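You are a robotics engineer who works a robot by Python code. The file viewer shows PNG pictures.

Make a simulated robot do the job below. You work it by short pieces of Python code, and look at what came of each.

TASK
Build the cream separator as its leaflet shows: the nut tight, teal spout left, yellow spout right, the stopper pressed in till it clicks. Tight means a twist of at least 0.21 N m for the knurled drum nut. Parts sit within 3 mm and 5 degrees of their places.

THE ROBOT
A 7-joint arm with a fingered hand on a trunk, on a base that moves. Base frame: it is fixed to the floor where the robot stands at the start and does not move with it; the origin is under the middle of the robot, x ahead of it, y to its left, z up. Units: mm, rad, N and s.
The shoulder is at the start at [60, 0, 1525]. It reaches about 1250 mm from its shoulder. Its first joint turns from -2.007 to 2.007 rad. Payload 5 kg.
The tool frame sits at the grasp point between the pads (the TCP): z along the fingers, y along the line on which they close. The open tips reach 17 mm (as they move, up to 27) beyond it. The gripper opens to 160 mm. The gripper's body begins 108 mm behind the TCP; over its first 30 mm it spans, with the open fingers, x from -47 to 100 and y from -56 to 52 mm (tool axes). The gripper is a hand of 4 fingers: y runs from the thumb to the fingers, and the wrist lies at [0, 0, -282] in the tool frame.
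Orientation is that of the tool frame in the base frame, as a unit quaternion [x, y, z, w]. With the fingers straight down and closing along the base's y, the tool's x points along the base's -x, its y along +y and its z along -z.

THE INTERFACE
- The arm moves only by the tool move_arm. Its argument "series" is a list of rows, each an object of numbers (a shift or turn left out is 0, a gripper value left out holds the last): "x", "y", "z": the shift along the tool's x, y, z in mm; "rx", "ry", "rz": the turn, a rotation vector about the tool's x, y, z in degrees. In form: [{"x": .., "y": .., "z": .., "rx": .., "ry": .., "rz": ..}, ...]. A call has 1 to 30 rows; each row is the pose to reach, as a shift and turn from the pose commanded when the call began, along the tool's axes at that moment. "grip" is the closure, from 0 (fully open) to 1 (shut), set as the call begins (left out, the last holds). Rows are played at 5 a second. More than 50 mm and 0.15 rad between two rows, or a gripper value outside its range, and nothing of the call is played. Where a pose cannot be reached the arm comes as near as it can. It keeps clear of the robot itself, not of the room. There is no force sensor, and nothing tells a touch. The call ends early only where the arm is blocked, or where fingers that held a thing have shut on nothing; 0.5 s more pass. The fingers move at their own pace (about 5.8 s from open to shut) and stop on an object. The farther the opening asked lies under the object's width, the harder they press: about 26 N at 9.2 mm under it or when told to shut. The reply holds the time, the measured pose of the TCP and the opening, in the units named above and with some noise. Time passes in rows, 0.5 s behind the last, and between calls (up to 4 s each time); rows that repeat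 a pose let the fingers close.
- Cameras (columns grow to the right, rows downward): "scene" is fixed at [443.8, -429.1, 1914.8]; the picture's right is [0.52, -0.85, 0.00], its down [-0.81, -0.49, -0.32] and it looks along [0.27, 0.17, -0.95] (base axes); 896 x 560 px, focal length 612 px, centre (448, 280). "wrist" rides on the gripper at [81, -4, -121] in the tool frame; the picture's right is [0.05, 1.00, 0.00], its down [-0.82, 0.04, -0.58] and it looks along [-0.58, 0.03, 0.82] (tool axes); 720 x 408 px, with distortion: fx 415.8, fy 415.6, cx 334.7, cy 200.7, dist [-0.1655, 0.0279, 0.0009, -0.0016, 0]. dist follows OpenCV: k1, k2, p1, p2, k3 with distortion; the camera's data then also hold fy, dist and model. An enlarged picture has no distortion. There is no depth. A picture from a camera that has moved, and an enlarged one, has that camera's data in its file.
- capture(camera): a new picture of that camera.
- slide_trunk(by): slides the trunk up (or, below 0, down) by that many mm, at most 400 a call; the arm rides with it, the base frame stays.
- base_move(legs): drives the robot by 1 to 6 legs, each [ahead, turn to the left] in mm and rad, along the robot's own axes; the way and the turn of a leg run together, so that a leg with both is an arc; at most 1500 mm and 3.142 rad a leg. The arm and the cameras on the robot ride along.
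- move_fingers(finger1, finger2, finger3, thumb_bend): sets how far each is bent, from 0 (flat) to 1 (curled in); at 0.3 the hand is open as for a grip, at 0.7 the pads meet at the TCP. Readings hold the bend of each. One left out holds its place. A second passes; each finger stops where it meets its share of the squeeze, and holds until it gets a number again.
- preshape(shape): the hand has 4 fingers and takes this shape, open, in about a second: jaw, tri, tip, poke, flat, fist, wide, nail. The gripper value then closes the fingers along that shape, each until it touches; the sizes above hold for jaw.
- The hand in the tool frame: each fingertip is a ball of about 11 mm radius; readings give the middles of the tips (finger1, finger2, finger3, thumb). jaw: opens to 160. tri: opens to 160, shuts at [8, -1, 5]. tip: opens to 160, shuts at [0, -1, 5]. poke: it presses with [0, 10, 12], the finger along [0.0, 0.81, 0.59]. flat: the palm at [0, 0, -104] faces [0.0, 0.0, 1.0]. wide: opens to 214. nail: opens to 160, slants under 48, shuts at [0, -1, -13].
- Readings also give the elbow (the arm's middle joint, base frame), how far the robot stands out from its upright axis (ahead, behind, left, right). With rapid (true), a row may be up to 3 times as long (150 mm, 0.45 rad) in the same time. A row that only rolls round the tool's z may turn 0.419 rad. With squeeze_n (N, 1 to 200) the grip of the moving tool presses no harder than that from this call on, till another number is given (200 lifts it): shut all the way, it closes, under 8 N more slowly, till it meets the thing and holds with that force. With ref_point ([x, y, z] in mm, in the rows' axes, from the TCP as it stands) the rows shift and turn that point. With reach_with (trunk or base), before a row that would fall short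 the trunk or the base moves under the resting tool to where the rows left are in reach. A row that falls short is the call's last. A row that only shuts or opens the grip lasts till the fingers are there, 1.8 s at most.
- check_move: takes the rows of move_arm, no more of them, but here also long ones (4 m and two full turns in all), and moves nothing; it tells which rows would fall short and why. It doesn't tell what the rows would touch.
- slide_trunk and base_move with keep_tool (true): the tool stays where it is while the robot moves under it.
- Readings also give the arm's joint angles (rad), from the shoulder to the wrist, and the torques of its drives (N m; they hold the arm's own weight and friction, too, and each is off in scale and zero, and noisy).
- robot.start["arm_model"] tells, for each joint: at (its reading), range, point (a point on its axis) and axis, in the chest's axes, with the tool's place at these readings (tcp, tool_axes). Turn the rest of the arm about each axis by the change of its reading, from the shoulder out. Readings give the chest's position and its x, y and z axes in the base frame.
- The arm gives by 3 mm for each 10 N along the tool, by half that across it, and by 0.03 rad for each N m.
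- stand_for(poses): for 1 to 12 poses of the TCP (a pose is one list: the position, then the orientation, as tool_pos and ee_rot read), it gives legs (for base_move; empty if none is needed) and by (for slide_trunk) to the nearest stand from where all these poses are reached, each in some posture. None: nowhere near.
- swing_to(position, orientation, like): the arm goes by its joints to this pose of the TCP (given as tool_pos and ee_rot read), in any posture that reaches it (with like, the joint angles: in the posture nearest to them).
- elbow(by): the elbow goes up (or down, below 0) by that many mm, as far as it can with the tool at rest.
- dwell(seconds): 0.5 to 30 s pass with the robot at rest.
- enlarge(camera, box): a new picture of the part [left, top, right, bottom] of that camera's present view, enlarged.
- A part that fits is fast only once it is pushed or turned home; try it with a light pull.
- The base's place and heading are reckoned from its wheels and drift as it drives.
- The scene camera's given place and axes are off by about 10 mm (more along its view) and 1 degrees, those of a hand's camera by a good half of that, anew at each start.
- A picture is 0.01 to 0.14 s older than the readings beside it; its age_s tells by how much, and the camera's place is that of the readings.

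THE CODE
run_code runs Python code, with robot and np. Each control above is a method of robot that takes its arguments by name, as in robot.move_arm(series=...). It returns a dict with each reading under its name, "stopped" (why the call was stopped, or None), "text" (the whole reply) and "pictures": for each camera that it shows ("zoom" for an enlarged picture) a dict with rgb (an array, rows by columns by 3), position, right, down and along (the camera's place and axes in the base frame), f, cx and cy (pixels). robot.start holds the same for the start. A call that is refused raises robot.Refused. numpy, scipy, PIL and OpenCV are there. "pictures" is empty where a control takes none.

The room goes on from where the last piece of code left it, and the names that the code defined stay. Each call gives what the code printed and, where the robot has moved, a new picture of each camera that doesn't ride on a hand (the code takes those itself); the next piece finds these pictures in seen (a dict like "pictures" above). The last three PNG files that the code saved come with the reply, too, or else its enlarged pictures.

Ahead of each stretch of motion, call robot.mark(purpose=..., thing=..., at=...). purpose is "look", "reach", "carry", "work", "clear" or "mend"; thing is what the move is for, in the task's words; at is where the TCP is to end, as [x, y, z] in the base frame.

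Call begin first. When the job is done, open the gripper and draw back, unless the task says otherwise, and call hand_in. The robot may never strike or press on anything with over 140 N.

Request:
begin()

```text
The code runs in /workdir/runs/start0.
t: 0.0
tool_pos: [366.2, -642.3, 1101.4]
ee_rot: [0.0, 1.0, 0.0, 0.0]
opening: 160.2
shape: jaw
bend: [0.3, 0.3, 0.3, 0.3]
fingertips: [[29.5, 90.3, 6.5], [0.4, 90.1, 6.3], [-30.2, 90.8, 6.8], [0.3, -91.8, 3.9]]
joint angles: [1.552, 1.119, 0.623, 1.618, 2.225, -0.723, 1.096]
joint torques: [-1.66, -46.54, 9.61, -8.01, -0.49, -0.51, -0.9]
elbow: [96.1, -462.3, 1713.3]
trunk travel left (down, up): [-880.0, 110.0]
robot x, y, heading: [0.3, -1.6, 0.0]
stands out: [435.0, 310.0, 350.0, 751.0]
chest position: [-1.2, -0.9, 1525.5]
chest axes: [[1.0, 0.0, 0.0], [0.0, 1.0, 0.0002], [0.0, -0.0002, 1.0]]
at 0 s; pictures: scene
```

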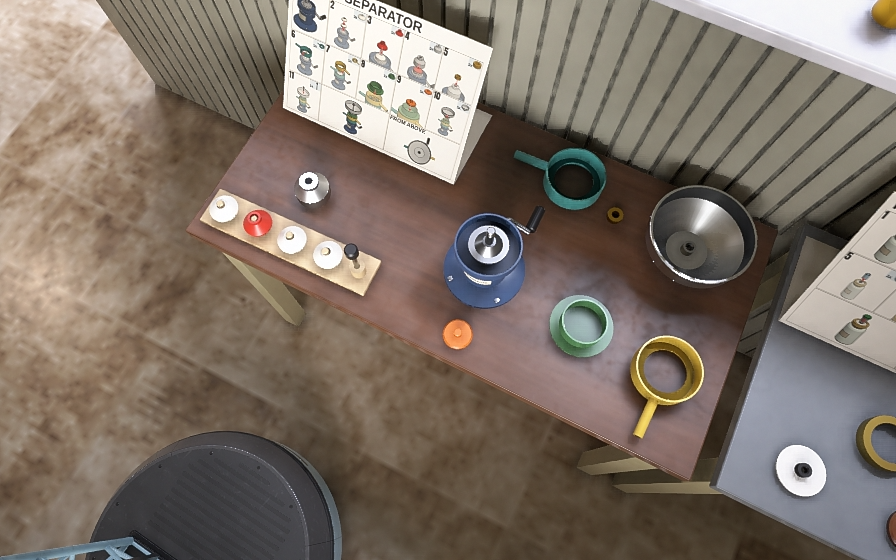

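```python
from PIL import Image
import json
print({k:v for k,v in robot.start.items() if k not in('pictures','text')})
def save(p,name):
    Image.fromarray(p['rgb'] if isinstance(p,dict) else p).save(name)
def enl(box,name,cam='scene'):
    r=robot.enlarge(camera=cam,box=box); p=r['pictures']['zoom']; save(p,name); return p
p=enl([270,0,510,190],'a.png'); print(p['rgb'].shape,{k:v for k,v in p.items() if k!='rgb'})
p=enl([280,0,400,100],'b.png')
p=enl([370,20,500,120],'c.png')
```

```text
{'stopped': None, 't': 0.0, 'tool_pos': [366.2, -642.3, 1101.4], 'ee_rot': [0.0, 1.0, 0.0, 0.0], 'opening': 160.2, 'shape': 'jaw', 'bend': [0.3, 0.3, 0.3, 0.3], 'fingertips': [[29.5, 90.3, 6.5], [0.4, 90.1, 6.3], [-30.2, 90.8, 6.8], [0.3, -91.8, 3.9]], 'joint angles': [1.552, 1.119, 0.623, 1.618, 2.225, -0.723, 1.096], 'joint torques': [-1.66, -46.54, 9.61, -8.01, -0.49, -0.51, -0.9], 'elbow': [96.1, -462.3, 1713.3], 'trunk travel left (down, up)': [-880.0, 110.0], 'robot x, y, heading': [0.3, -1.6, 0.0], 'stands out': [435.0, 310.0, 350.0, 751.0], 'chest position': [-1.2, -0.9, 1525.5], 'chest axes': [[1.0, 0.0, 0.0], [0.0, 1.0, 0.0002], [0.0, -0.0002, 1.0]], 'arm_model': {'at': [1.55142, 1.11806, 0.62238, 1.61722, 2.22582, -0.72274, 1.09659], 'range': [[-1.95477, 1.95477], [-0.31416, 2.70526], [-2.56563, 2.56563], [0.03491, 2.56563], [-2.86234, 2.86234], [-2.00713, 2.00713], [-3.00197, 3.00197]], 'point': [[60.0, 0.4, -99.9], [60.0, 0.4, 0.1], [62.6, -134.3, 65.6], [94.2, -463.3, 187.0], [182.9, -547.3, 93.8], [367.2, -641.9, -141.2], [367.2, -641.9, -211.2]], 'axis': [[0.0, -0.0002, -1.0], [0.9998, 0.0194, 0.0], [0.0175, -0.899, 0.4376], [0.8073, 0.2709, 0.5242], [0.5884, -0.302, -0.7501], [-0.4563, -0.8898, 0.0004], [-0.0002, -0.0003, -1.0]], 'slides': [False, False, False, False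, False, False, False], 'tcp': [367.2, -642.0, -423.0], 'tool_axes': [[-1.0, -0.0004, 0.0002], [-0.0004, 1.0, -0.0003], [-0.0002, -0.0003, -1.0]]}}
(560, 896, 3) {'position': array([ 443.8, -429.1, 1914.8]), 'right': array([ 0.5198, -0.8543,  0.    ]), 'down': array([-0.8098, -0.4927, -0.3186]), 'along': array([ 0.2722,  0.1656, -0.9479]), 'f': 1804.4, 'cx': 618.9, 'cy': 825.3, 'age_s': 0.038}
at 0 s; pictures: a.png, b.png, c.png
```

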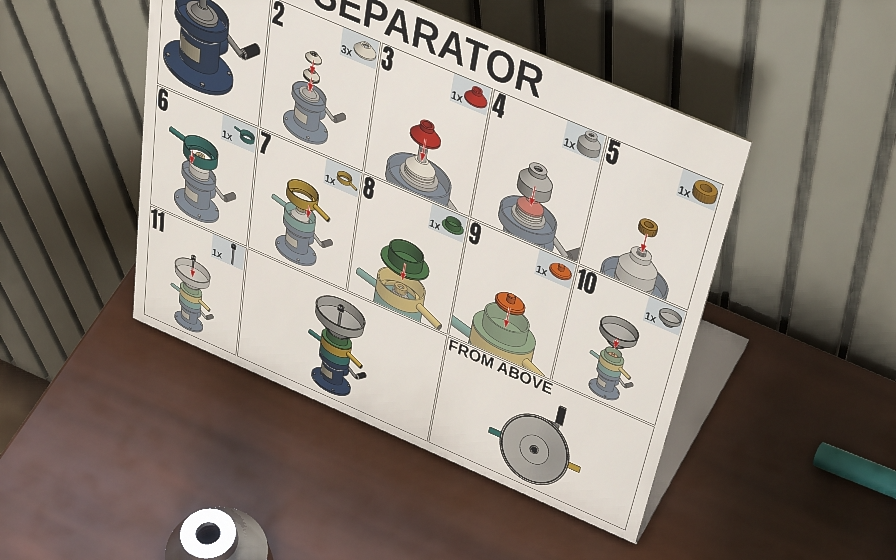

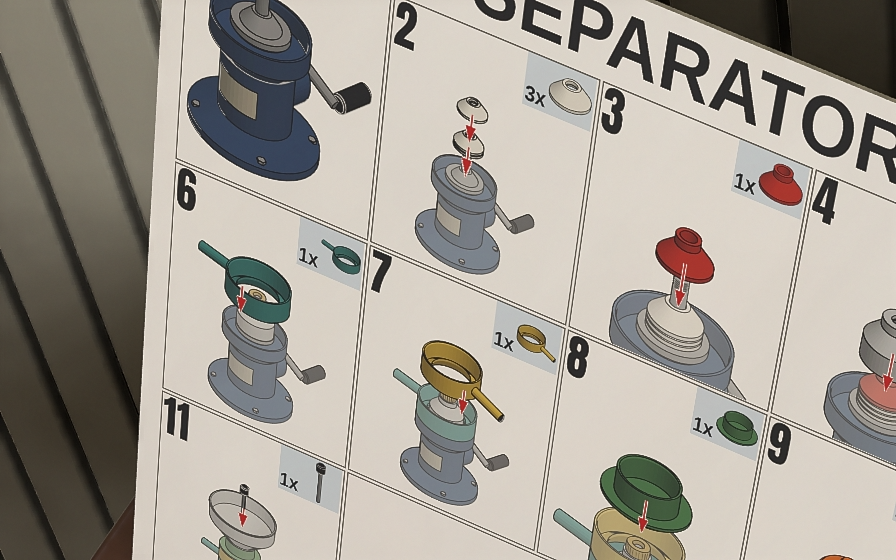

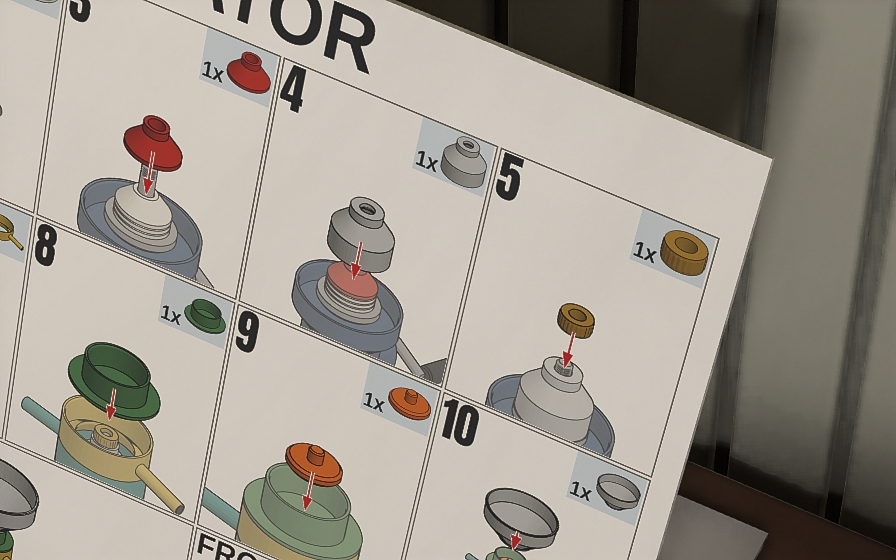

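```python
p=enl([280,70,400,145],'a.png')
p=enl([370,95,490,170],'b.png')
p=enl([190,160,400,305],'c.png')
```

```text
at 0 s; pictures: a.png, b.png, c.png
```

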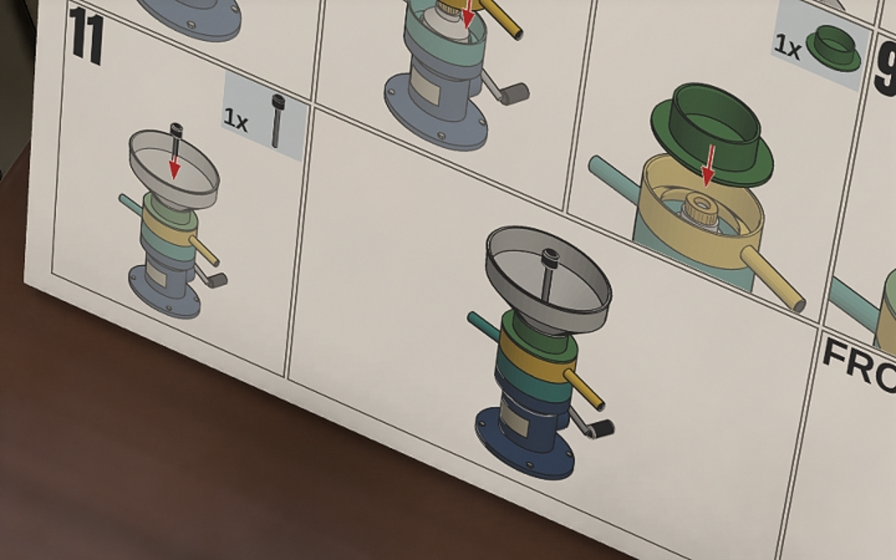

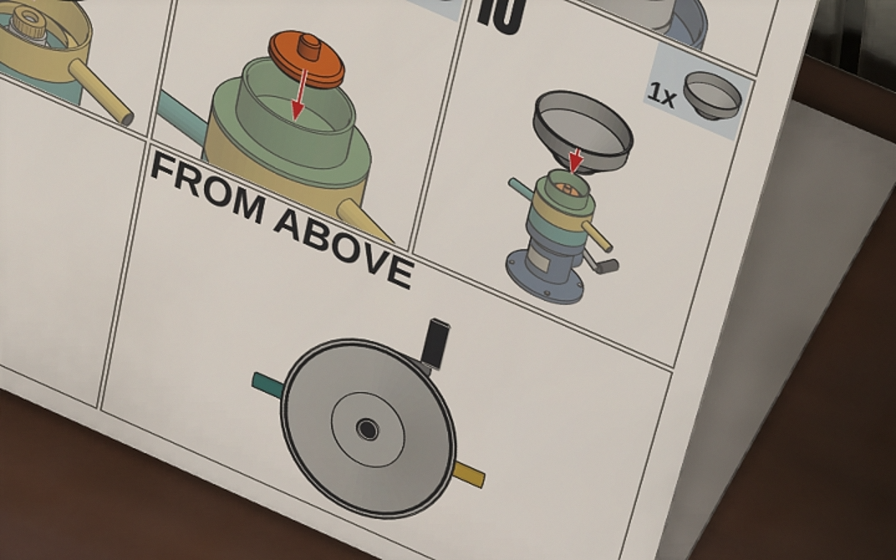

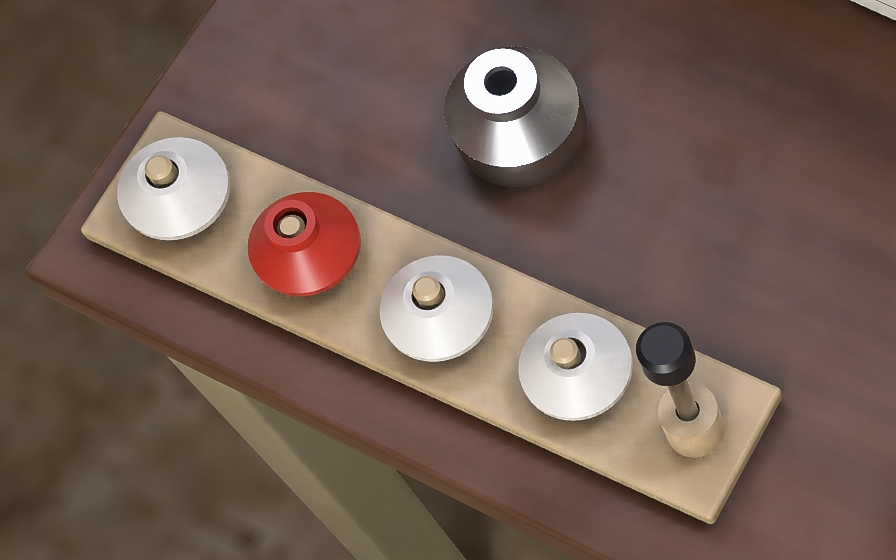

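```python
p=enl([420,195,580,315],'a.png')
p=enl([500,130,680,240],'b.png')
p=enl([620,175,800,295],'c.png')
```

```text
at 0 s; pictures: a.png, b.png, c.png
```

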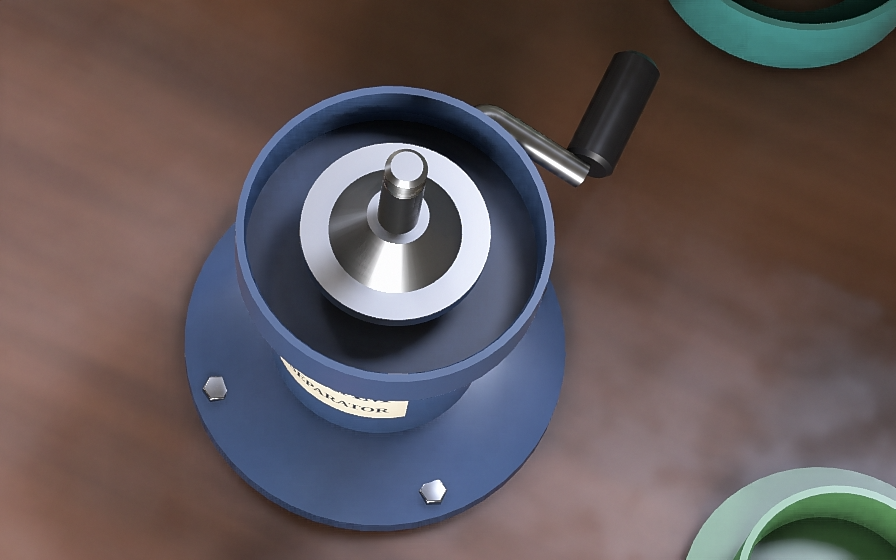

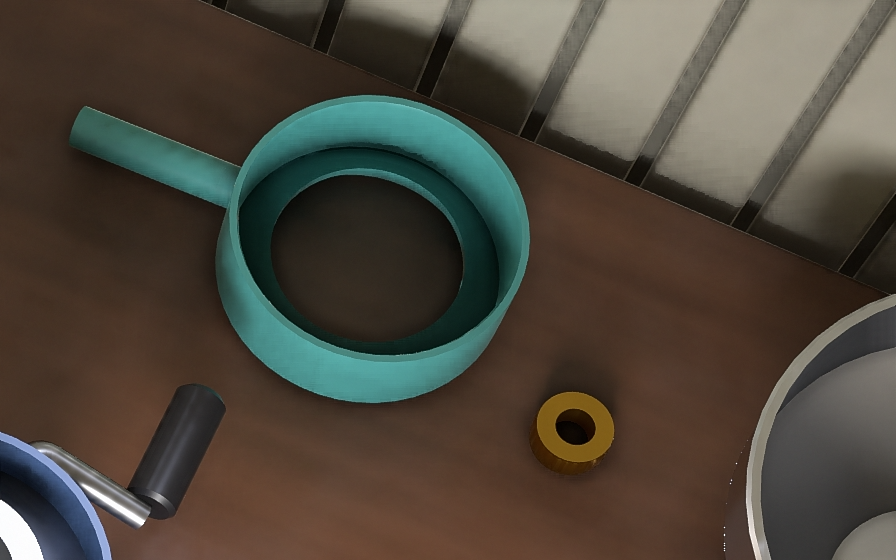

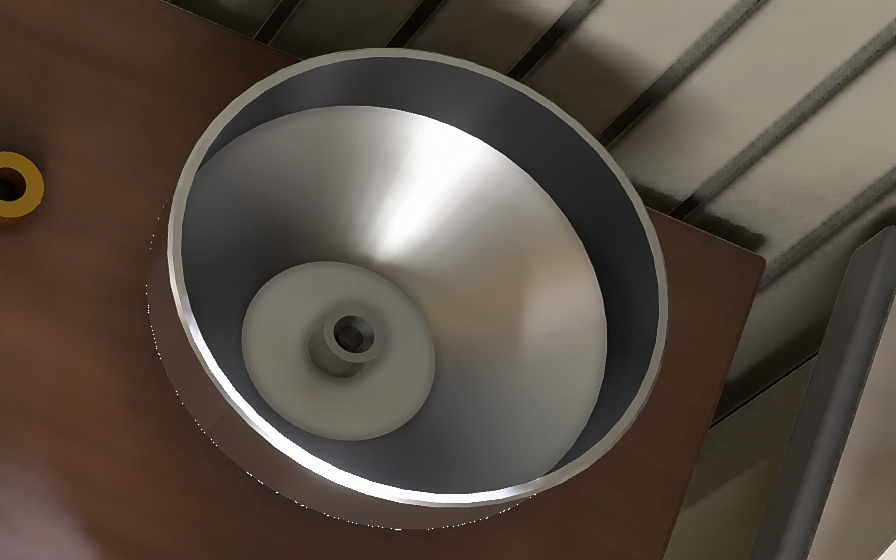

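```python
p=enl([530,280,730,445],'a.png')
p=enl([420,305,500,360],'b.png')
p=enl([300,230,400,300],'c.png')
```

```text
at 0 s; pictures: a.png, b.png, c.png
```

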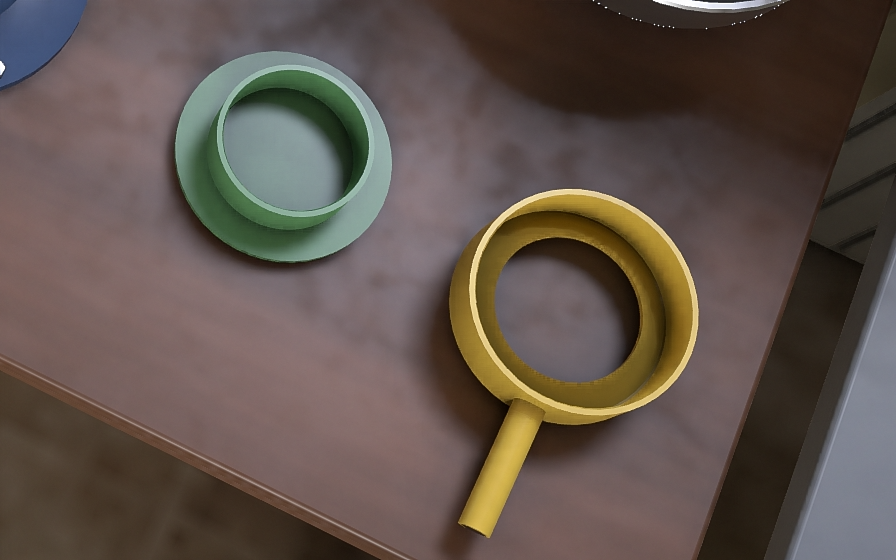

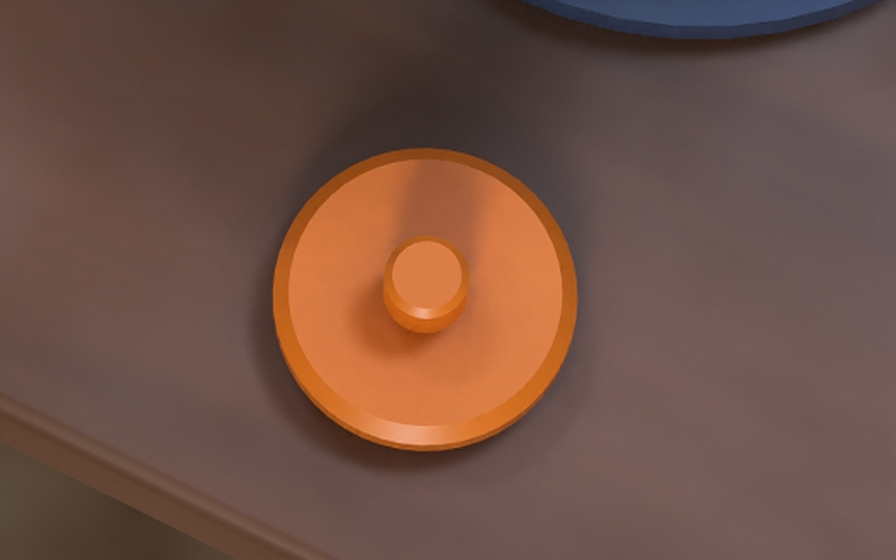

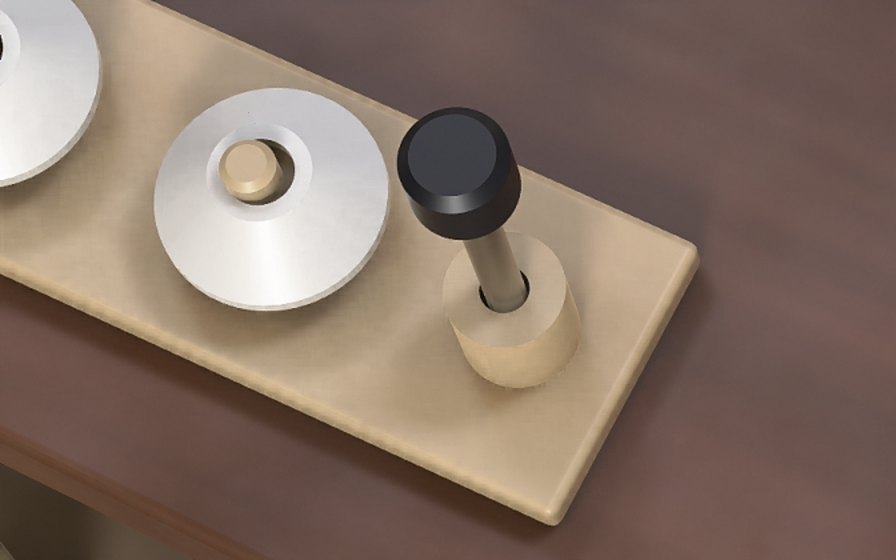

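```python
r=robot.capture(camera='wrist'); w0=r['pictures']['wrist']; save(w0,'a.png'); print({k:v for k,v in w0.items() if k!='rgb'})
s0=robot.capture(camera='scene')['pictures']['scene'];print({k:v for k,v in s0.items() if k!='rgb'})
p=enl([0,0,720,408],'b.png','wrist'); print(p['rgb'].shape,{k:v for k,v in p.items() if k!='rgb'})
print(r.keys())
```

```text
{'position': array([ 285.4, -645.9, 1224. ]), 'right': array([-5.300e-02,  9.986e-01, -8.000e-04]), 'down': array([0.8161, 0.0437, 0.5761]), 'along': array([ 0.5754,  0.03  , -0.8173]), 'f': 415.8, 'cx': 334.7, 'cy': 200.7, 'fy': 415.6, 'dist': array([-0.1655,  0.0279,  0.0009, -0.0016,  0.    ]), 'model': 'radial', 'age_s': 0.026}
{'position': array([ 443.8, -429.1, 1914.8]), 'right': array([ 0.5198, -0.8543,  0.    ]), 'down': array([-0.8098, -0.4927, -0.3186]), 'along': array([ 0.2722,  0.1656, -0.9479]), 'f': 612.2, 'cx': 448.0, 'cy': 280.0, 'age_s': 0.038}
(411, 720, 3) {'position': array([ 285.4, -645.9, 1224. ]), 'right': array([-5.300e-02,  9.986e-01, -8.000e-04]), 'down': array([0.8161, 0.0437, 0.5761]), 'along': array([ 0.5754,  0.03  , -0.8173]), 'f': 331.6, 'cx': 328.5, 'cy': 203.1, 'age_s': 0.026}
dict_keys(['stopped', 'text', 'taken', 'pictures'])
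at 0 s; pictures: a.png, b.png
```

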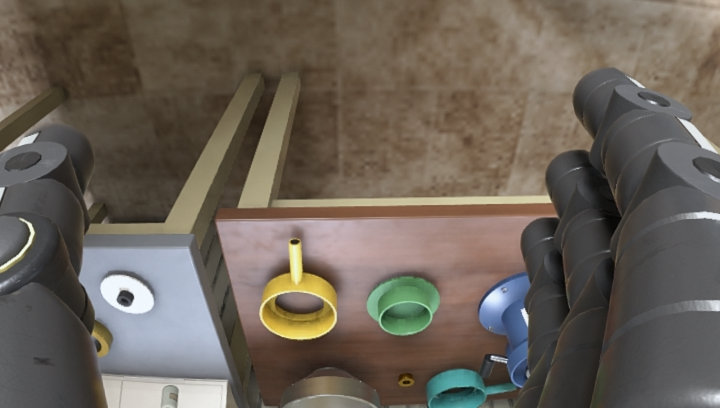

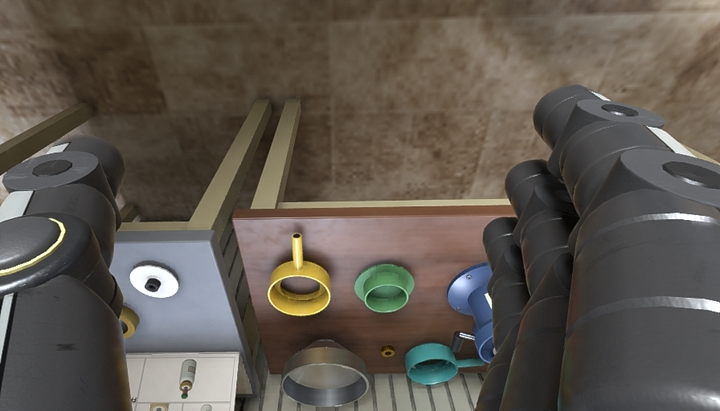

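```python
wa=enl([200,190,360,350],'a.png','wrist')
wb=enl([350,260,540,408],'b.png','wrist')
wc=enl([250,330,430,408],'c.png','wrist')
for p in (wa,wb,wc): print(p['rgb'].shape,p['f'],p['cx'],p['cy'])
```

```text
(411, 720, 3) 1029.4 500.9 27.1
(411, 720, 3) 1018.6 64.5 -145.9
(411, 720, 3) 1579.6 337.0 -459.3
at 0 s; pictures: a.png, b.png, c.png
```

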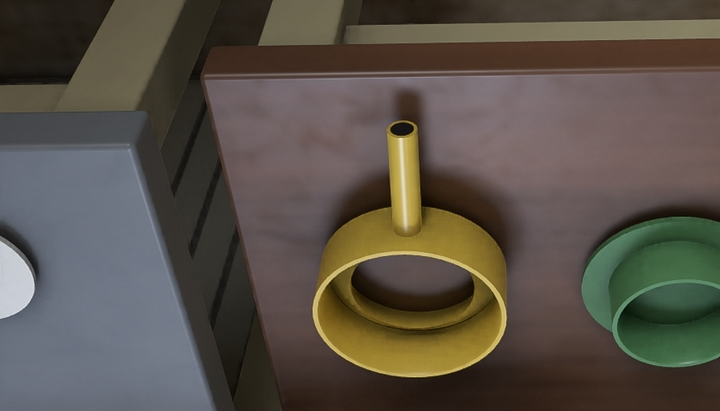

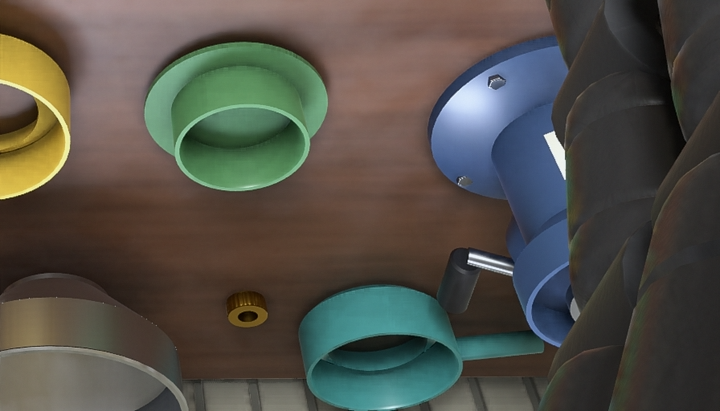

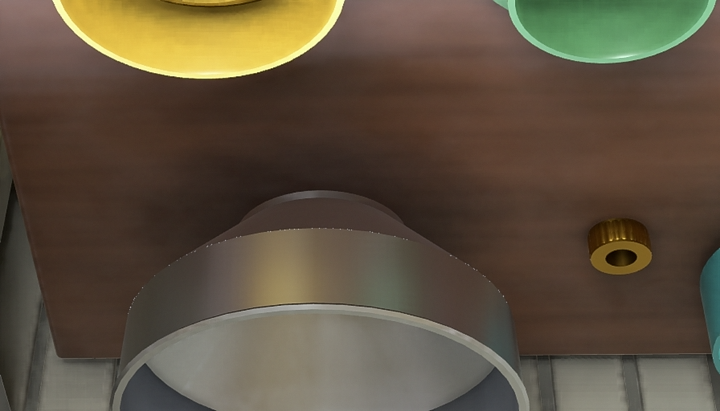

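```python
import cv2
from scipy.spatial.transform import Rotation as Rot
from scipy.optimize import least_squares
np.set_printoptions(precision=2,suppress=True,linewidth=150)
def camR(p): return np.array([p['right'],p['down'],p['along']]).T
def ray(p,u,v):
    if 'dist' in p:
        K=np.array([[p['f'],0,p['cx']],[0,p['fy'],p['cy']],[0,0,1]])
        x,y=cv2.undistortPoints(np.array([[[u,v]]],float),K,np.array(p['dist']))[0,0]
    else: x,y=(u-p['cx'])/p['f'],(v-p['cy'])/p['f']
    d=camR(p)@np.array([x,y,1]); return np.array(p['position'],float),d/np.linalg.norm(d)
def onz(p,u,v,z):
    o,d=ray(p,u,v); return o+d*(z-o[2])/d[2]
def proj(p,X):
    X=np.atleast_2d(X); c=(X-p['position'])@camR(p); x=c[:,0]/c[:,2]; y=c[:,1]/c[:,2]
    if 'dist' in p:
        k1,k2,p1,p2,k3=p['dist']; r2=x*x+y*y; k=1+k1*r2+k2*r2*r2
        x,y=x*k+2*p1*x*y+p2*(r2+2*x*x),y*k+p1*(r2+2*y*y)+2*p2*x*y
    return np.c_[p['f']*x+p['cx'],p.get('fy',p['f'])*y+p['cy']]
def tri(*obs):
    A=np.zeros((3,3));b=np.zeros(3);rs=[ray(*o) for o in obs]
    for o,d in rs:
        M=np.eye(3)-np.outer(d,d);A+=M;b+=M@o
    X=np.linalg.solve(A,b)
    return X,[round(float(np.linalg.norm(np.cross(X-o,d))),2) for o,d in rs]
def E(box,cam='scene'): return robot.enlarge(camera=cam,box=box)['pictures']['zoom']
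sH=E([420,195,580,315]); sT=E([500,130,680,240]); sB=E([620,175,800,295]); sY=E([530,280,730,445]); sR=E([190,160,400,305]); sO=E([420,305,500,360]); sS=E([300,230,400,300])
print('nut top',tri((sT,575,426),(wc,621,257)))
print('ytip',tri((sY,474,530),(wa,402,121)))
print('corner near',tri((s0,692,477),(wa,204,78)))
print('corner far',tri((sB,764,260),(wc,58,357)))
print('bolt',tri((sH,433,491),(wb,496,83)))
print('green top',tri((sY,295,141),(wb,243,147)))
print('yellow top',tri((sY,584,302),(wa,409,314)))
print('teal top',tri((sT,380,229),(wb,384,360)))
```

```text
nut top (array([1083.64, -449.41,  749.27]), [0.88, 0.88])
ytip (array([ 703.19, -685.9 ,  736.45]), [0.51, 0.51])
corner near (array([ 694.13, -811.12,  713.08]), [0.53, 0.53])
corner far (array([1236.14, -759.5 ,  732.29]), [3.5, 3.5])
bolt (array([ 790.98, -329.57,  752.34]), [1.26, 1.26])
green top (array([ 834.7 , -497.47,  777.32]), [0.8, 0.8])
yellow top (array([ 837.26, -677.33,  774.99]), [0.71, 0.71])
teal top (array([1109.33, -336.12,  770.69]), [2.0, 2.0])
at 0 s; pictures: 024_zoom.png, 025_zoom.png, 026_zoom.png
```

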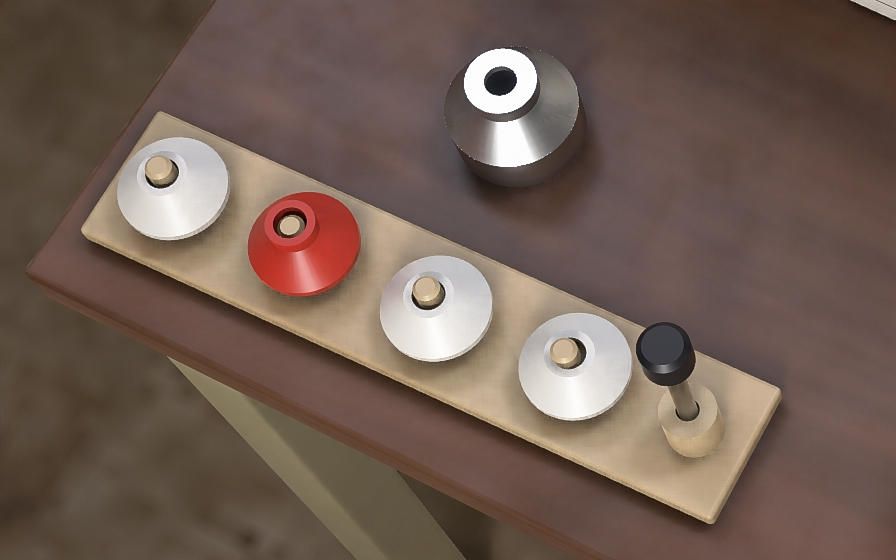

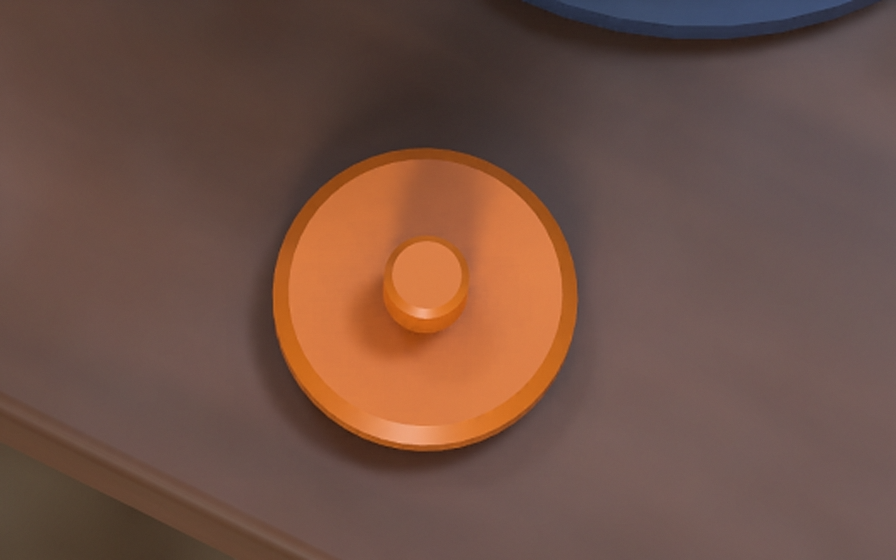

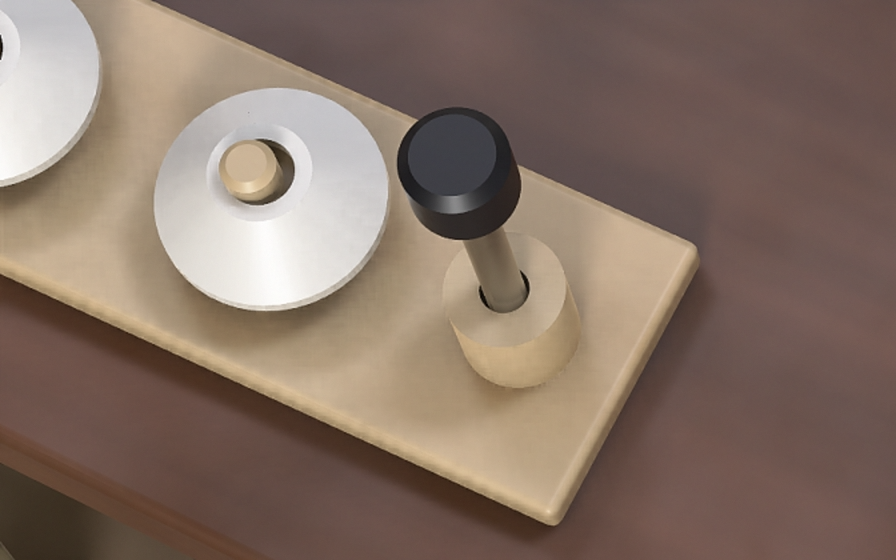

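```python
zt=728
def sz(p,u,v,z,wpx):
    X=onz(p,u,v,z); dep=(X-p['position'])@p['along']; return X,round(wpx*dep/p['f'],1)
for n,a in dict(w1=(sR,173,189,750,112),red=(sR,304,244,750,112),w2=(sR,436,308,750,113),w3=(sR,575,366,750,113),stop=(sR,664,347,830,58),hood=(sR,511,110,760,135),
 hbase=(sH,375,345,735,380),hrim=(sH,395,234,890,318),spin=(sH,406,165,940,44),teal=(sT,380,229,775,300),nut=(sT,575,426,745,78),bowl=(sB,418,277,830,490),green=(sY,295,141,777,160),greenfl=(sY,283,156,740,216),yel=(sY,584,302,775,230),org=(sO,425,299,738,304)).items():
    print(n,sz(*a))
for uv in [(188,231),(692,477),(776,230),(284,108),(455,183),(492,113)]: print(uv,onz(s0,*uv,zt))
print('leaflet top',[onz(s0,492,48,z) for z in (950,1000,1050)])
print('shelf',[onz(s0,660,0,z) for z in (1200,1300,1400,1500)],[onz(s0,895,85,z) for z in (1200,1300,1400,1500)])
print('base front',onz(s0,300,470,300),onz(s0,240,432,300),onz(s0,280,445,300))
q=[0,1,0,0]
print(robot.stand_for(poses=[[780,260,750]+q,[1110,-336,750]+q,[1100,-640,820]+q,[837,-677,750]+q,[860,-290,1200]+q,[735,-270,740]+q]))
```

```text
w1 (array([668.61, 255.85, 750.  ]), np.float64(60.6))
red (array([679.44, 175.75, 750.  ]), np.float64(60.1))
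w2 (array([686.17,  93.43, 750.  ]), np.float64(60.1))
w3 (array([697.46,  11.41, 750.  ]), np.float64(59.6))
stop (array([711.03, -50.53, 830.  ]), np.float64(28.5))
hood (array([799.35, 122.46, 760.  ]), np.float64(73.2))
hbase (array([ 841.68, -274.11,  735.  ]), np.float64(166.6))
hrim (array([ 832.7 , -278.17,  890.  ]), np.float64(122.7))
spin (array([ 839.61, -275.23,  940.  ]), np.float64(16.3))
teal (array([1107.9, -338.2,  775. ]), np.float64(125.6))
nut (array([1085.58, -448.68,  745.  ]), np.float64(32.8))
bowl (array([1088.92, -610.25,  830.  ]), np.float64(201.3))
green (array([ 835.19, -498.22,  777.  ]), np.float64(90.4))
greenfl (array([ 836.26, -498.64,  740.  ]), np.float64(125.7))
yel (array([ 837.09, -676.62,  775.  ]), np.float64(126.9))
org (array([ 695.22, -298.6 ,  738.  ]), np.float64(58.8))
(188, 231) [593.38 301.53 728.  ]
(692, 477) [ 690.99 -805.83  728.  ]
(776, 230) [1237.89 -753.35  728.  ]
(284, 108) [942.18 307.66 728.  ]
(455, 183) [ 981.32 -119.78  728.  ]
(492, 113) [1175.   -100.21  728.  ]
leaflet top [array([1162.82,  -89.78,  950.  ]), array([1125.55, -107.36, 1000.  ]), array([1088.29, -124.95, 1050.  ])]
shelf [array([1176.77, -344.35, 1200.  ]), array([1074.23, -356.21, 1300.  ]), array([ 971.69, -368.06, 1400.  ]), array([ 869.15, -379.92, 1500.  ])] [array([1212.02, -683.49, 1200.  ]), array([1104.55, -647.9 , 1300.  ]), array([ 997.07, -612.31, 1400.  ]), array([ 889.6 , -576.72, 1500.  ])]
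base front [282.15 -90.93 300.  ] [277.97  95.32 300.  ] [305.24 -11.65 300.  ]
{'stopped': None, 'text': 'legs: [[0.0, -0.675], [480.2, 0.0], [0.0, 0.675]]\nby: -200.0', 'legs': [[0.0, -0.675], [480.2, 0.0], [0.0, 0.675]], 'by': -200.0, 'pictures': {}}
at 0 s; pictures: scene
```

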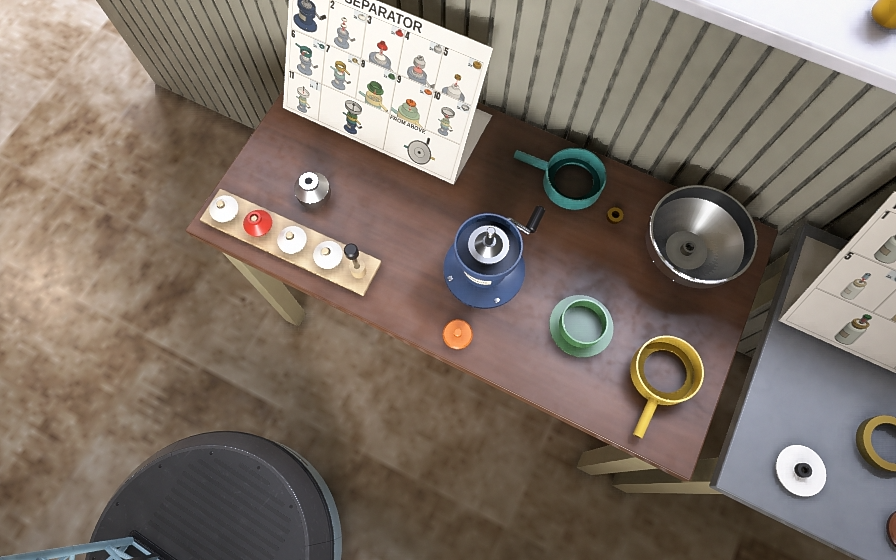

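```python
AM=robot.start['arm_model']
def fk(q):
    T=np.eye(4); pts=[]
    for i in range(7):
        a=np.array(AM['axis'][i]);a/=np.linalg.norm(a);p=np.array(AM['point'][i])
        pts.append((T@np.r_[p,1])[:3])
        R=Rot.from_rotvec(a*(q[i]-AM['at'][i])).as_matrix();M=np.eye(4);M[:3,:3]=R;M[:3,3]=p-R@p;T=T@M
    return (T@np.r_[AM['tcp'],1])[:3],T[:3,:3]@np.array(AM['tool_axes']).T,np.array(pts)
q=np.array(AM['at'])
for e in (0.035,0.3,0.5,0.8,1.2,2,2.56):
    q[3]=e;P=fk(q)[2];print(e,np.linalg.norm(P[5]-P[1]))
for i in range(4):
    p=robot.capture(camera='wrist')['pictures']['wrist'];print(p['position'],p['along']*100,p['right']*100)
save(E([0,380,360,560]),'a.png');save(E([620,0,896,200]),'b.png')
```

```text
0.035 961.3553707725638
0.3 962.132104890483
0.5 951.5574398580914
0.8 917.9577214811177
1.2 841.3507224011165
2 592.230766598328
2.56 359.86194073501224
[ 285.4 -645.9 1224. ] [ 57.54   3.   -81.73] [-5.3  99.86 -0.08]
[ 285.4 -645.9 1224. ] [ 57.54   3.   -81.73] [-5.3  99.86 -0.08]
[ 285.4 -645.9 1224. ] [ 57.54   3.   -81.73] [-5.3  99.86 -0.08]
[ 285.4 -645.9 1224. ] [ 57.54   3.   -81.73] [-5.3  99.86 -0.08]
at 0 s; pictures: a.png, b.png
```

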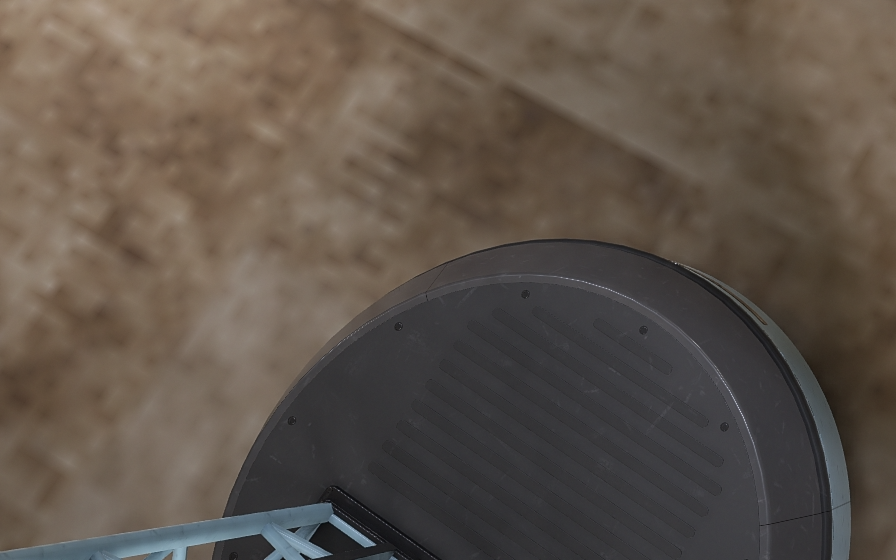

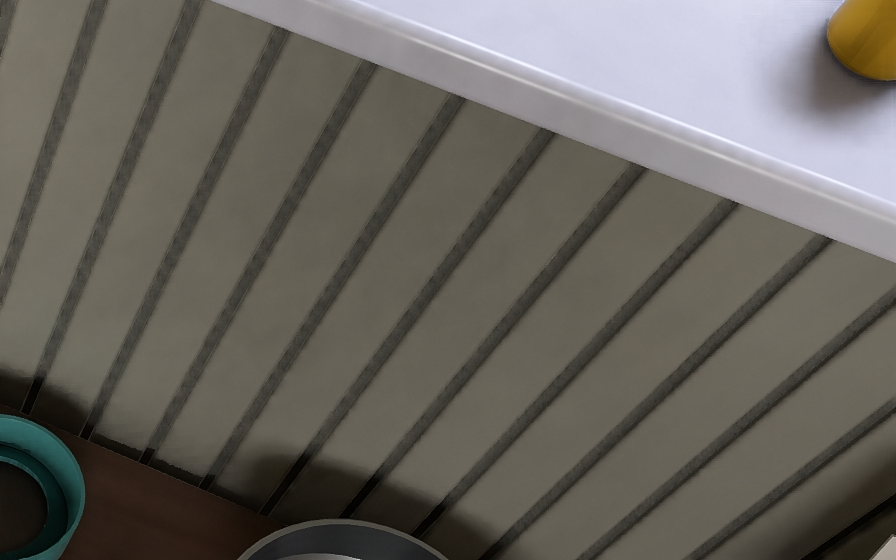

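```python
from scipy.spatial.transform import Slerp
R0=Rot.from_quat([0,1,0,0])
def RZ(yaw,tilt=0): # yaw about base z (deg) from default; tilt about tool y
    return Rot.from_euler('z',yaw,degrees=True)*R0*Rot.from_euler('y',tilt,degrees=True)
class S: pass
S.p=np.array(robot.start['tool_pos'],float);S.R=R0;S.last=robot.start;S.log=[]
def show(r):
    S.last=r;Rm=Rot.from_quat(r['ee_rot'])
    S.log.append((S.p.copy(),S.R,{k:v for k,v in r.items() if k not in('pictures','text')}))
    print('t',r['t'],'stop',r['stopped'],'pos',r['tool_pos'],'err',np.array(r['tool_pos'])-S.p,'rerr',np.degrees((Rm*S.R.inv()).as_rotvec()),'open',r['opening'],'\n  tips',r['fingertips'],'bend',r['bend'],'\n  q',r['joint angles'],'tq',r['joint torques'],'elb',r['elbow'])
def resync(r):
    S.p=np.array(r['tool_pos'],float);S.R=Rot.from_quat(r['ee_rot'])
def path(wps,step=40,astep=0.12,blend=30,ease=True):
    # wps: list of (pos,Rot or None[,step]) ; returns poses with rounded corners
    P=[S.p.copy()];Rs=[S.R];st=[]
    for w in wps:
        P.append(np.array(w[0],float));Rs.append(w[1] if len(w)>1 and w[1] is not None else Rs[-1]);st.append(w[2] if len(w)>2 else step)
    dur=[]
    for i in range(len(P)-1):
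        dur.append(max(np.linalg.norm(P[i+1]-P[i])/st[i],(Rs[i+1]*Rs[i].inv()).magnitude()/astep,1e-3))
    T=np.r_[0,np.cumsum(dur)];P=np.array(P);sl=Slerp(T,Rot.concatenate(Rs))
    def lin(t): return np.array([np.interp(t,T,P[:,k]) for k in range(3)])
    def pos(t):
        for i in range(1,len(P)-1):
            la=np.linalg.norm(P[i]-P[i-1]);lb=np.linalg.norm(P[i+1]-P[i])
            if min(la,lb)<1e-3 or blend<=0: continue
            ta=T[i]-dur[i-1]*min(blend/la,0.5);tb=T[i]+dur[i]*min(blend/lb,0.5)
            if ta<t<tb:
                s=(t-ta)/(tb-ta);return (1-s)**2*lin(ta)+2*s*(1-s)*P[i]+s*s*lin(tb)
        return lin(t)
    n=max(1,int(np.ceil(T[-1]-1e-6)))
    while True:
        w=np.ones(n)
        if ease and n>=3: w=np.r_[0.5,np.ones(n-1),0.5]
        ts=np.minimum(np.cumsum(w)/w.sum()*T[-1],T[-1])
        out=[(pos(t),sl(t)) for t in ts]
        pp=np.array([S.p]+[o[0] for o in out])
        if np.linalg.norm(np.diff(pp,axis=0),axis=1).max()<49: return out
        n+=1
def rows_of(poses):
    rows=[]
    for p,R in poses:
        d=S.R.inv().apply(p-S.p);rv=np.degrees((S.R.inv()*R).as_rotvec())
        rows.append(dict(x=float(d[0]),y=float(d[1]),z=float(d[2]),rx=float(rv[0]),ry=float(rv[1]),rz=float(rv[2])))
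    return rows
def play(poses,quiet=False,**kw):
    while poses:
        part,poses=poses[:30],poses[30:]
        r=robot.move_arm(series=rows_of(part),**kw)
        S.p,S.R=part[-1][0].copy(),part[-1][1]
        if r['stopped']:
            print('STOPPED',r['text']);show(r);resync(r);raise RuntimeError('stopped')
    if quiet: S.last=r;S.log.append((S.p.copy(),S.R,{k:v for k,v in r.items() if k not in('pictures','text')}))
    else: show(r)
    return r
def go(*wps,step=40,astep=0.12,blend=30,hold=0,quiet=False,**kw):
    ps=path(wps,step,astep,blend);return play(ps+[ps[-1]]*hold,quiet=quiet,**kw)
W={}
def snap(name,fn=None):
    p=robot.capture(camera='wrist')['pictures']['wrist'];p['cmd']=(S.p.copy(),S.R);p['meas']=(np.array(S.last['tool_pos']),Rot.from_quat(S.last['ee_rot']));W[name]=p
    if fn: save(p,fn)
    return p
snap('start')
robot.mark(purpose='reach',thing='white disc',at=[470,-260,1101])
r=go(([470,-260,1101],R0),step=45)
print(r['text'],r['pictures'].keys())
snap('p1','a.png')
```

```text
t 2.5 stop None pos [469.6, -259.4, 1101.6] err [-0.4  0.6  0.6] rerr [-0.11  0.    0.  ] open 160.2 
  tips [[29.5, 90.0, 6.0], [0.1, 89.6, 5.9], [-29.2, 89.7, 6.7], [0.3, -91.8, 3.9]] bend [0.3, 0.3, 0.3, 0.3] 
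  q [0.855, 0.852, 0.328, 2.22, 1.943, -0.264, 2.122] tq [-1.55, -36.81, 4.24, -3.37, -0.42, -0.34, -0.91] elb [335.2, -296.6, 1823.8]
t: 2.5
tool_pos: [469.6, -259.4, 1101.6]
ee_rot: [0.0, 1.0, -0.001, 0.0]
opening: 160.2
shape: jaw
bend: [0.3, 0.3, 0.3, 0.3]
fingertips: [[29.5, 90.0, 6.0], [0.1, 89.6, 5.9], [-29.2, 89.7, 6.7], [0.3, -91.8, 3.9]]
joint angles: [0.855, 0.852, 0.328, 2.22, 1.943, -0.264, 2.122]
joint torques: [-1.55, -36.81, 4.24, -3.37, -0.42, -0.34, -0.91]
elbow: [335.2, -296.6, 1823.8]
joints allow a turn about the tool's z of: [1.745, -5.236]
trunk travel left (down, up): [-880.0, 110.0]
robot x, y, heading: [0.3, -1.6, 0.0]
stands out: [536.0, 310.0, 350.0, 381.0]
chest position: [-0.3, -0.2, 1524.8]
chest axes: [[1.0, -0.0002, 0.0], [0.0002, 1.0, 0.0004], [0.0, -0.0004, 1.0]] dict_keys([])
at 3 s; pictures: scene, a.png
```

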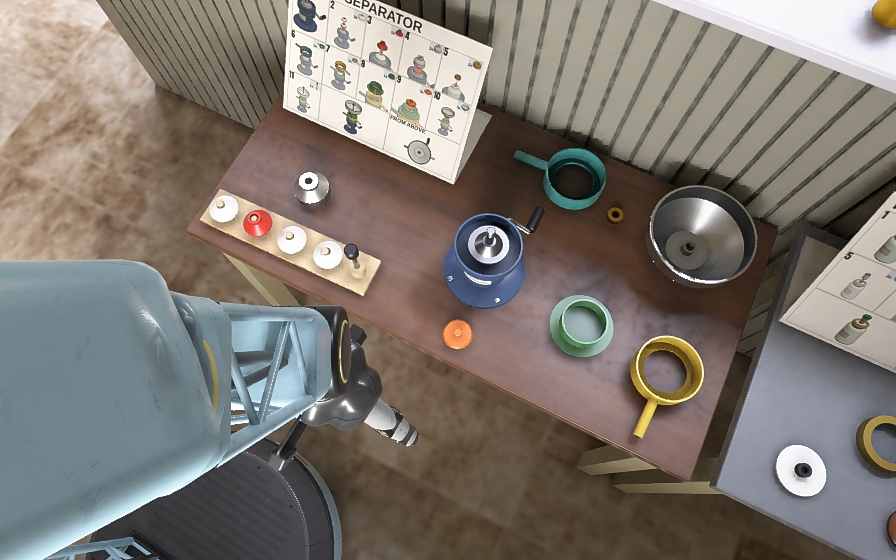

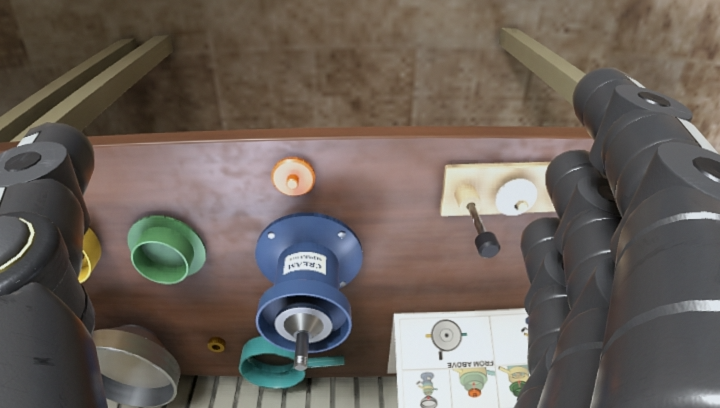

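```python
def zoomat(key,X,rad,fn=None):
    cam='scene' if key.startswith('scene') else 'wrist'
    base=s0 if cam=='scene' else W[key]
    X=np.array(X,float);u,v=proj(base,X)[0];dep=(X-base['position'])@base['along'];h=rad*base['f']/dep
    Wd,Hd=(896,560) if cam=='scene' else (720,408)
    w=h*Wd/Hd
    box=[max(0,u-w),max(0,v-h),min(Wd,u+w),min(Hd,v+h)]
    p=robot.enlarge(camera=cam,box=[int(round(b)) for b in box])['pictures']['zoom'];p['key']=key
    if fn: save(p,fn)
    return p
for p in (wa,wb,wc): p['key']='start'
for p in (s0,sH,sT,sB,sY,sR,sO,sS): p['key']='scene'
Z={}
Z['p1H']=zoomat('p1',[838,-275,900],75,'a.png')
Z['p1S']=zoomat('p1',[705,-20,780],75,'b.png')
Z['p1O']=zoomat('p1',[695,-298,740],45,'c.png')
Z['p1G']=zoomat('p1',[835,-498,760],70)
Z['p1Hb']=zoomat('p1',[838,-275,740],90)
Z['p1N']=zoomat('p1',[1085,-448,740],65)
Z['p1B']=zoomat('p1',[1085,-610,790],110)
Z['p1T']=zoomat('p1',[1108,-338,760],90)
Z['p1L']=zoomat('p1',[1000,-20,800],100)
Z['sL']=zoomat('scene',[1000,-20,800],110)
Z['sL2']=zoomat('scene',[980,200,800],110)
Z['sHood']=zoomat('scene',[799,122,770],70)
Z['sD12']=zoomat('scene',[675,215,750],70)
Z['sD34']=zoomat('scene',[692,52,750],70)
Z['sHt']=zoomat('scene',[838,-275,900],70)
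```

```text
at 3 s; pictures: a.png, b.png, c.png
```

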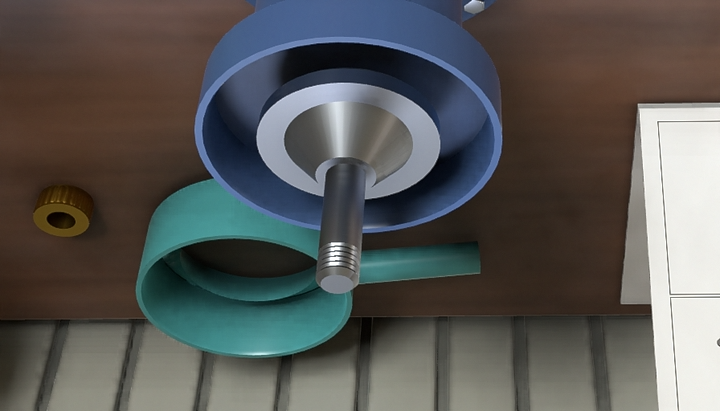

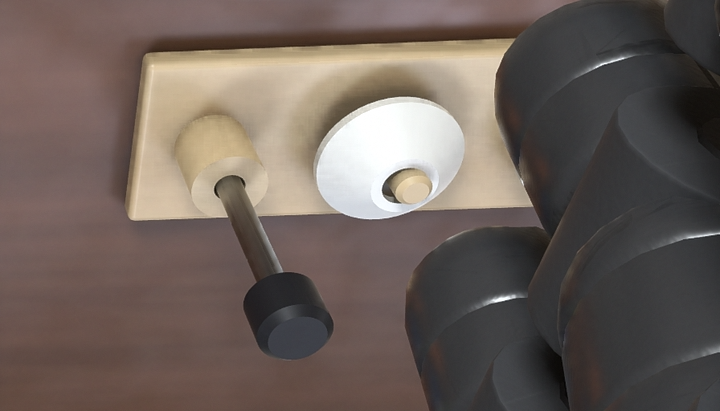

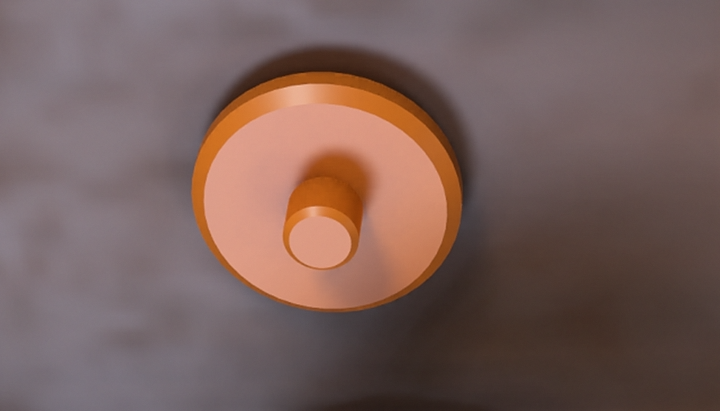

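```python
robot.mark(purpose='reach',thing='white disc',at=[737,-402,1101])
r=robot.slide_trunk(by=-200,keep_tool=True);show(r)
r=robot.base_move(legs=[[35,-0.55],[235,0],[35,0.55]]);print(r['text']);S.last=r;resync(r)
snap('p2','a.png')
s1=robot.capture(camera='scene')['pictures']['scene'];print(s1['position'],s1['along'])
```

```text
t 6.2 stop None pos [470.7, -258.6, 1101.4] err [0.7 1.4 0.4] rerr [0. 0. 0.] open 160.2 
  tips [[29.5, 90.0, 6.0], [0.1, 89.6, 5.9], [-29.2, 89.7, 6.7], [0.3, -91.8, 3.9]] bend [0.3, 0.3, 0.3, 0.3] 
  q [1.272, 0.543, 0.836, 2.258, 2.426, -0.625, 1.67] tq [-2.05, -28.19, 5.83, -9.11, -0.57, -0.37, -0.84] elb [172.1, -259.8, 1735.3]
t: 11.6
tool_pos: [740.1, -399.0, 1101.7]
ee_rot: [-0.002, 1.0, 0.0, 0.0]
opening: 160.2
shape: jaw
bend: [0.3, 0.3, 0.3, 0.3]
fingertips: [[29.5, 90.0, 6.0], [0.1, 89.6, 5.9], [-29.2, 89.7, 6.7], [0.3, -91.8, 3.9]]
joint angles: [1.271, 0.543, 0.834, 2.258, 2.428, -0.623, 1.67]
joint torques: [-1.41, -28.18, 5.83, -8.6, -0.49, -0.4, -0.91]
elbow: [443.4, -402.7, 1736.8]
trunk travel left (down, up): [-680.0, 310.0]
robot x, y, heading: [270.4, -142.3, 0.006]
stands out: [530.0, 310.0, 350.0, 367.0]
chest position: [267.5, -143.0, 1324.8]
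chest axes: [[1.0, 0.0055, 0.0], [-0.0055, 1.0, 0.0002], [0.0, -0.0002, 1.0]]
[ 443.8 -429.1 1914.8] [ 0.27  0.17 -0.95]
at 12 s; pictures: scene, a.png
```

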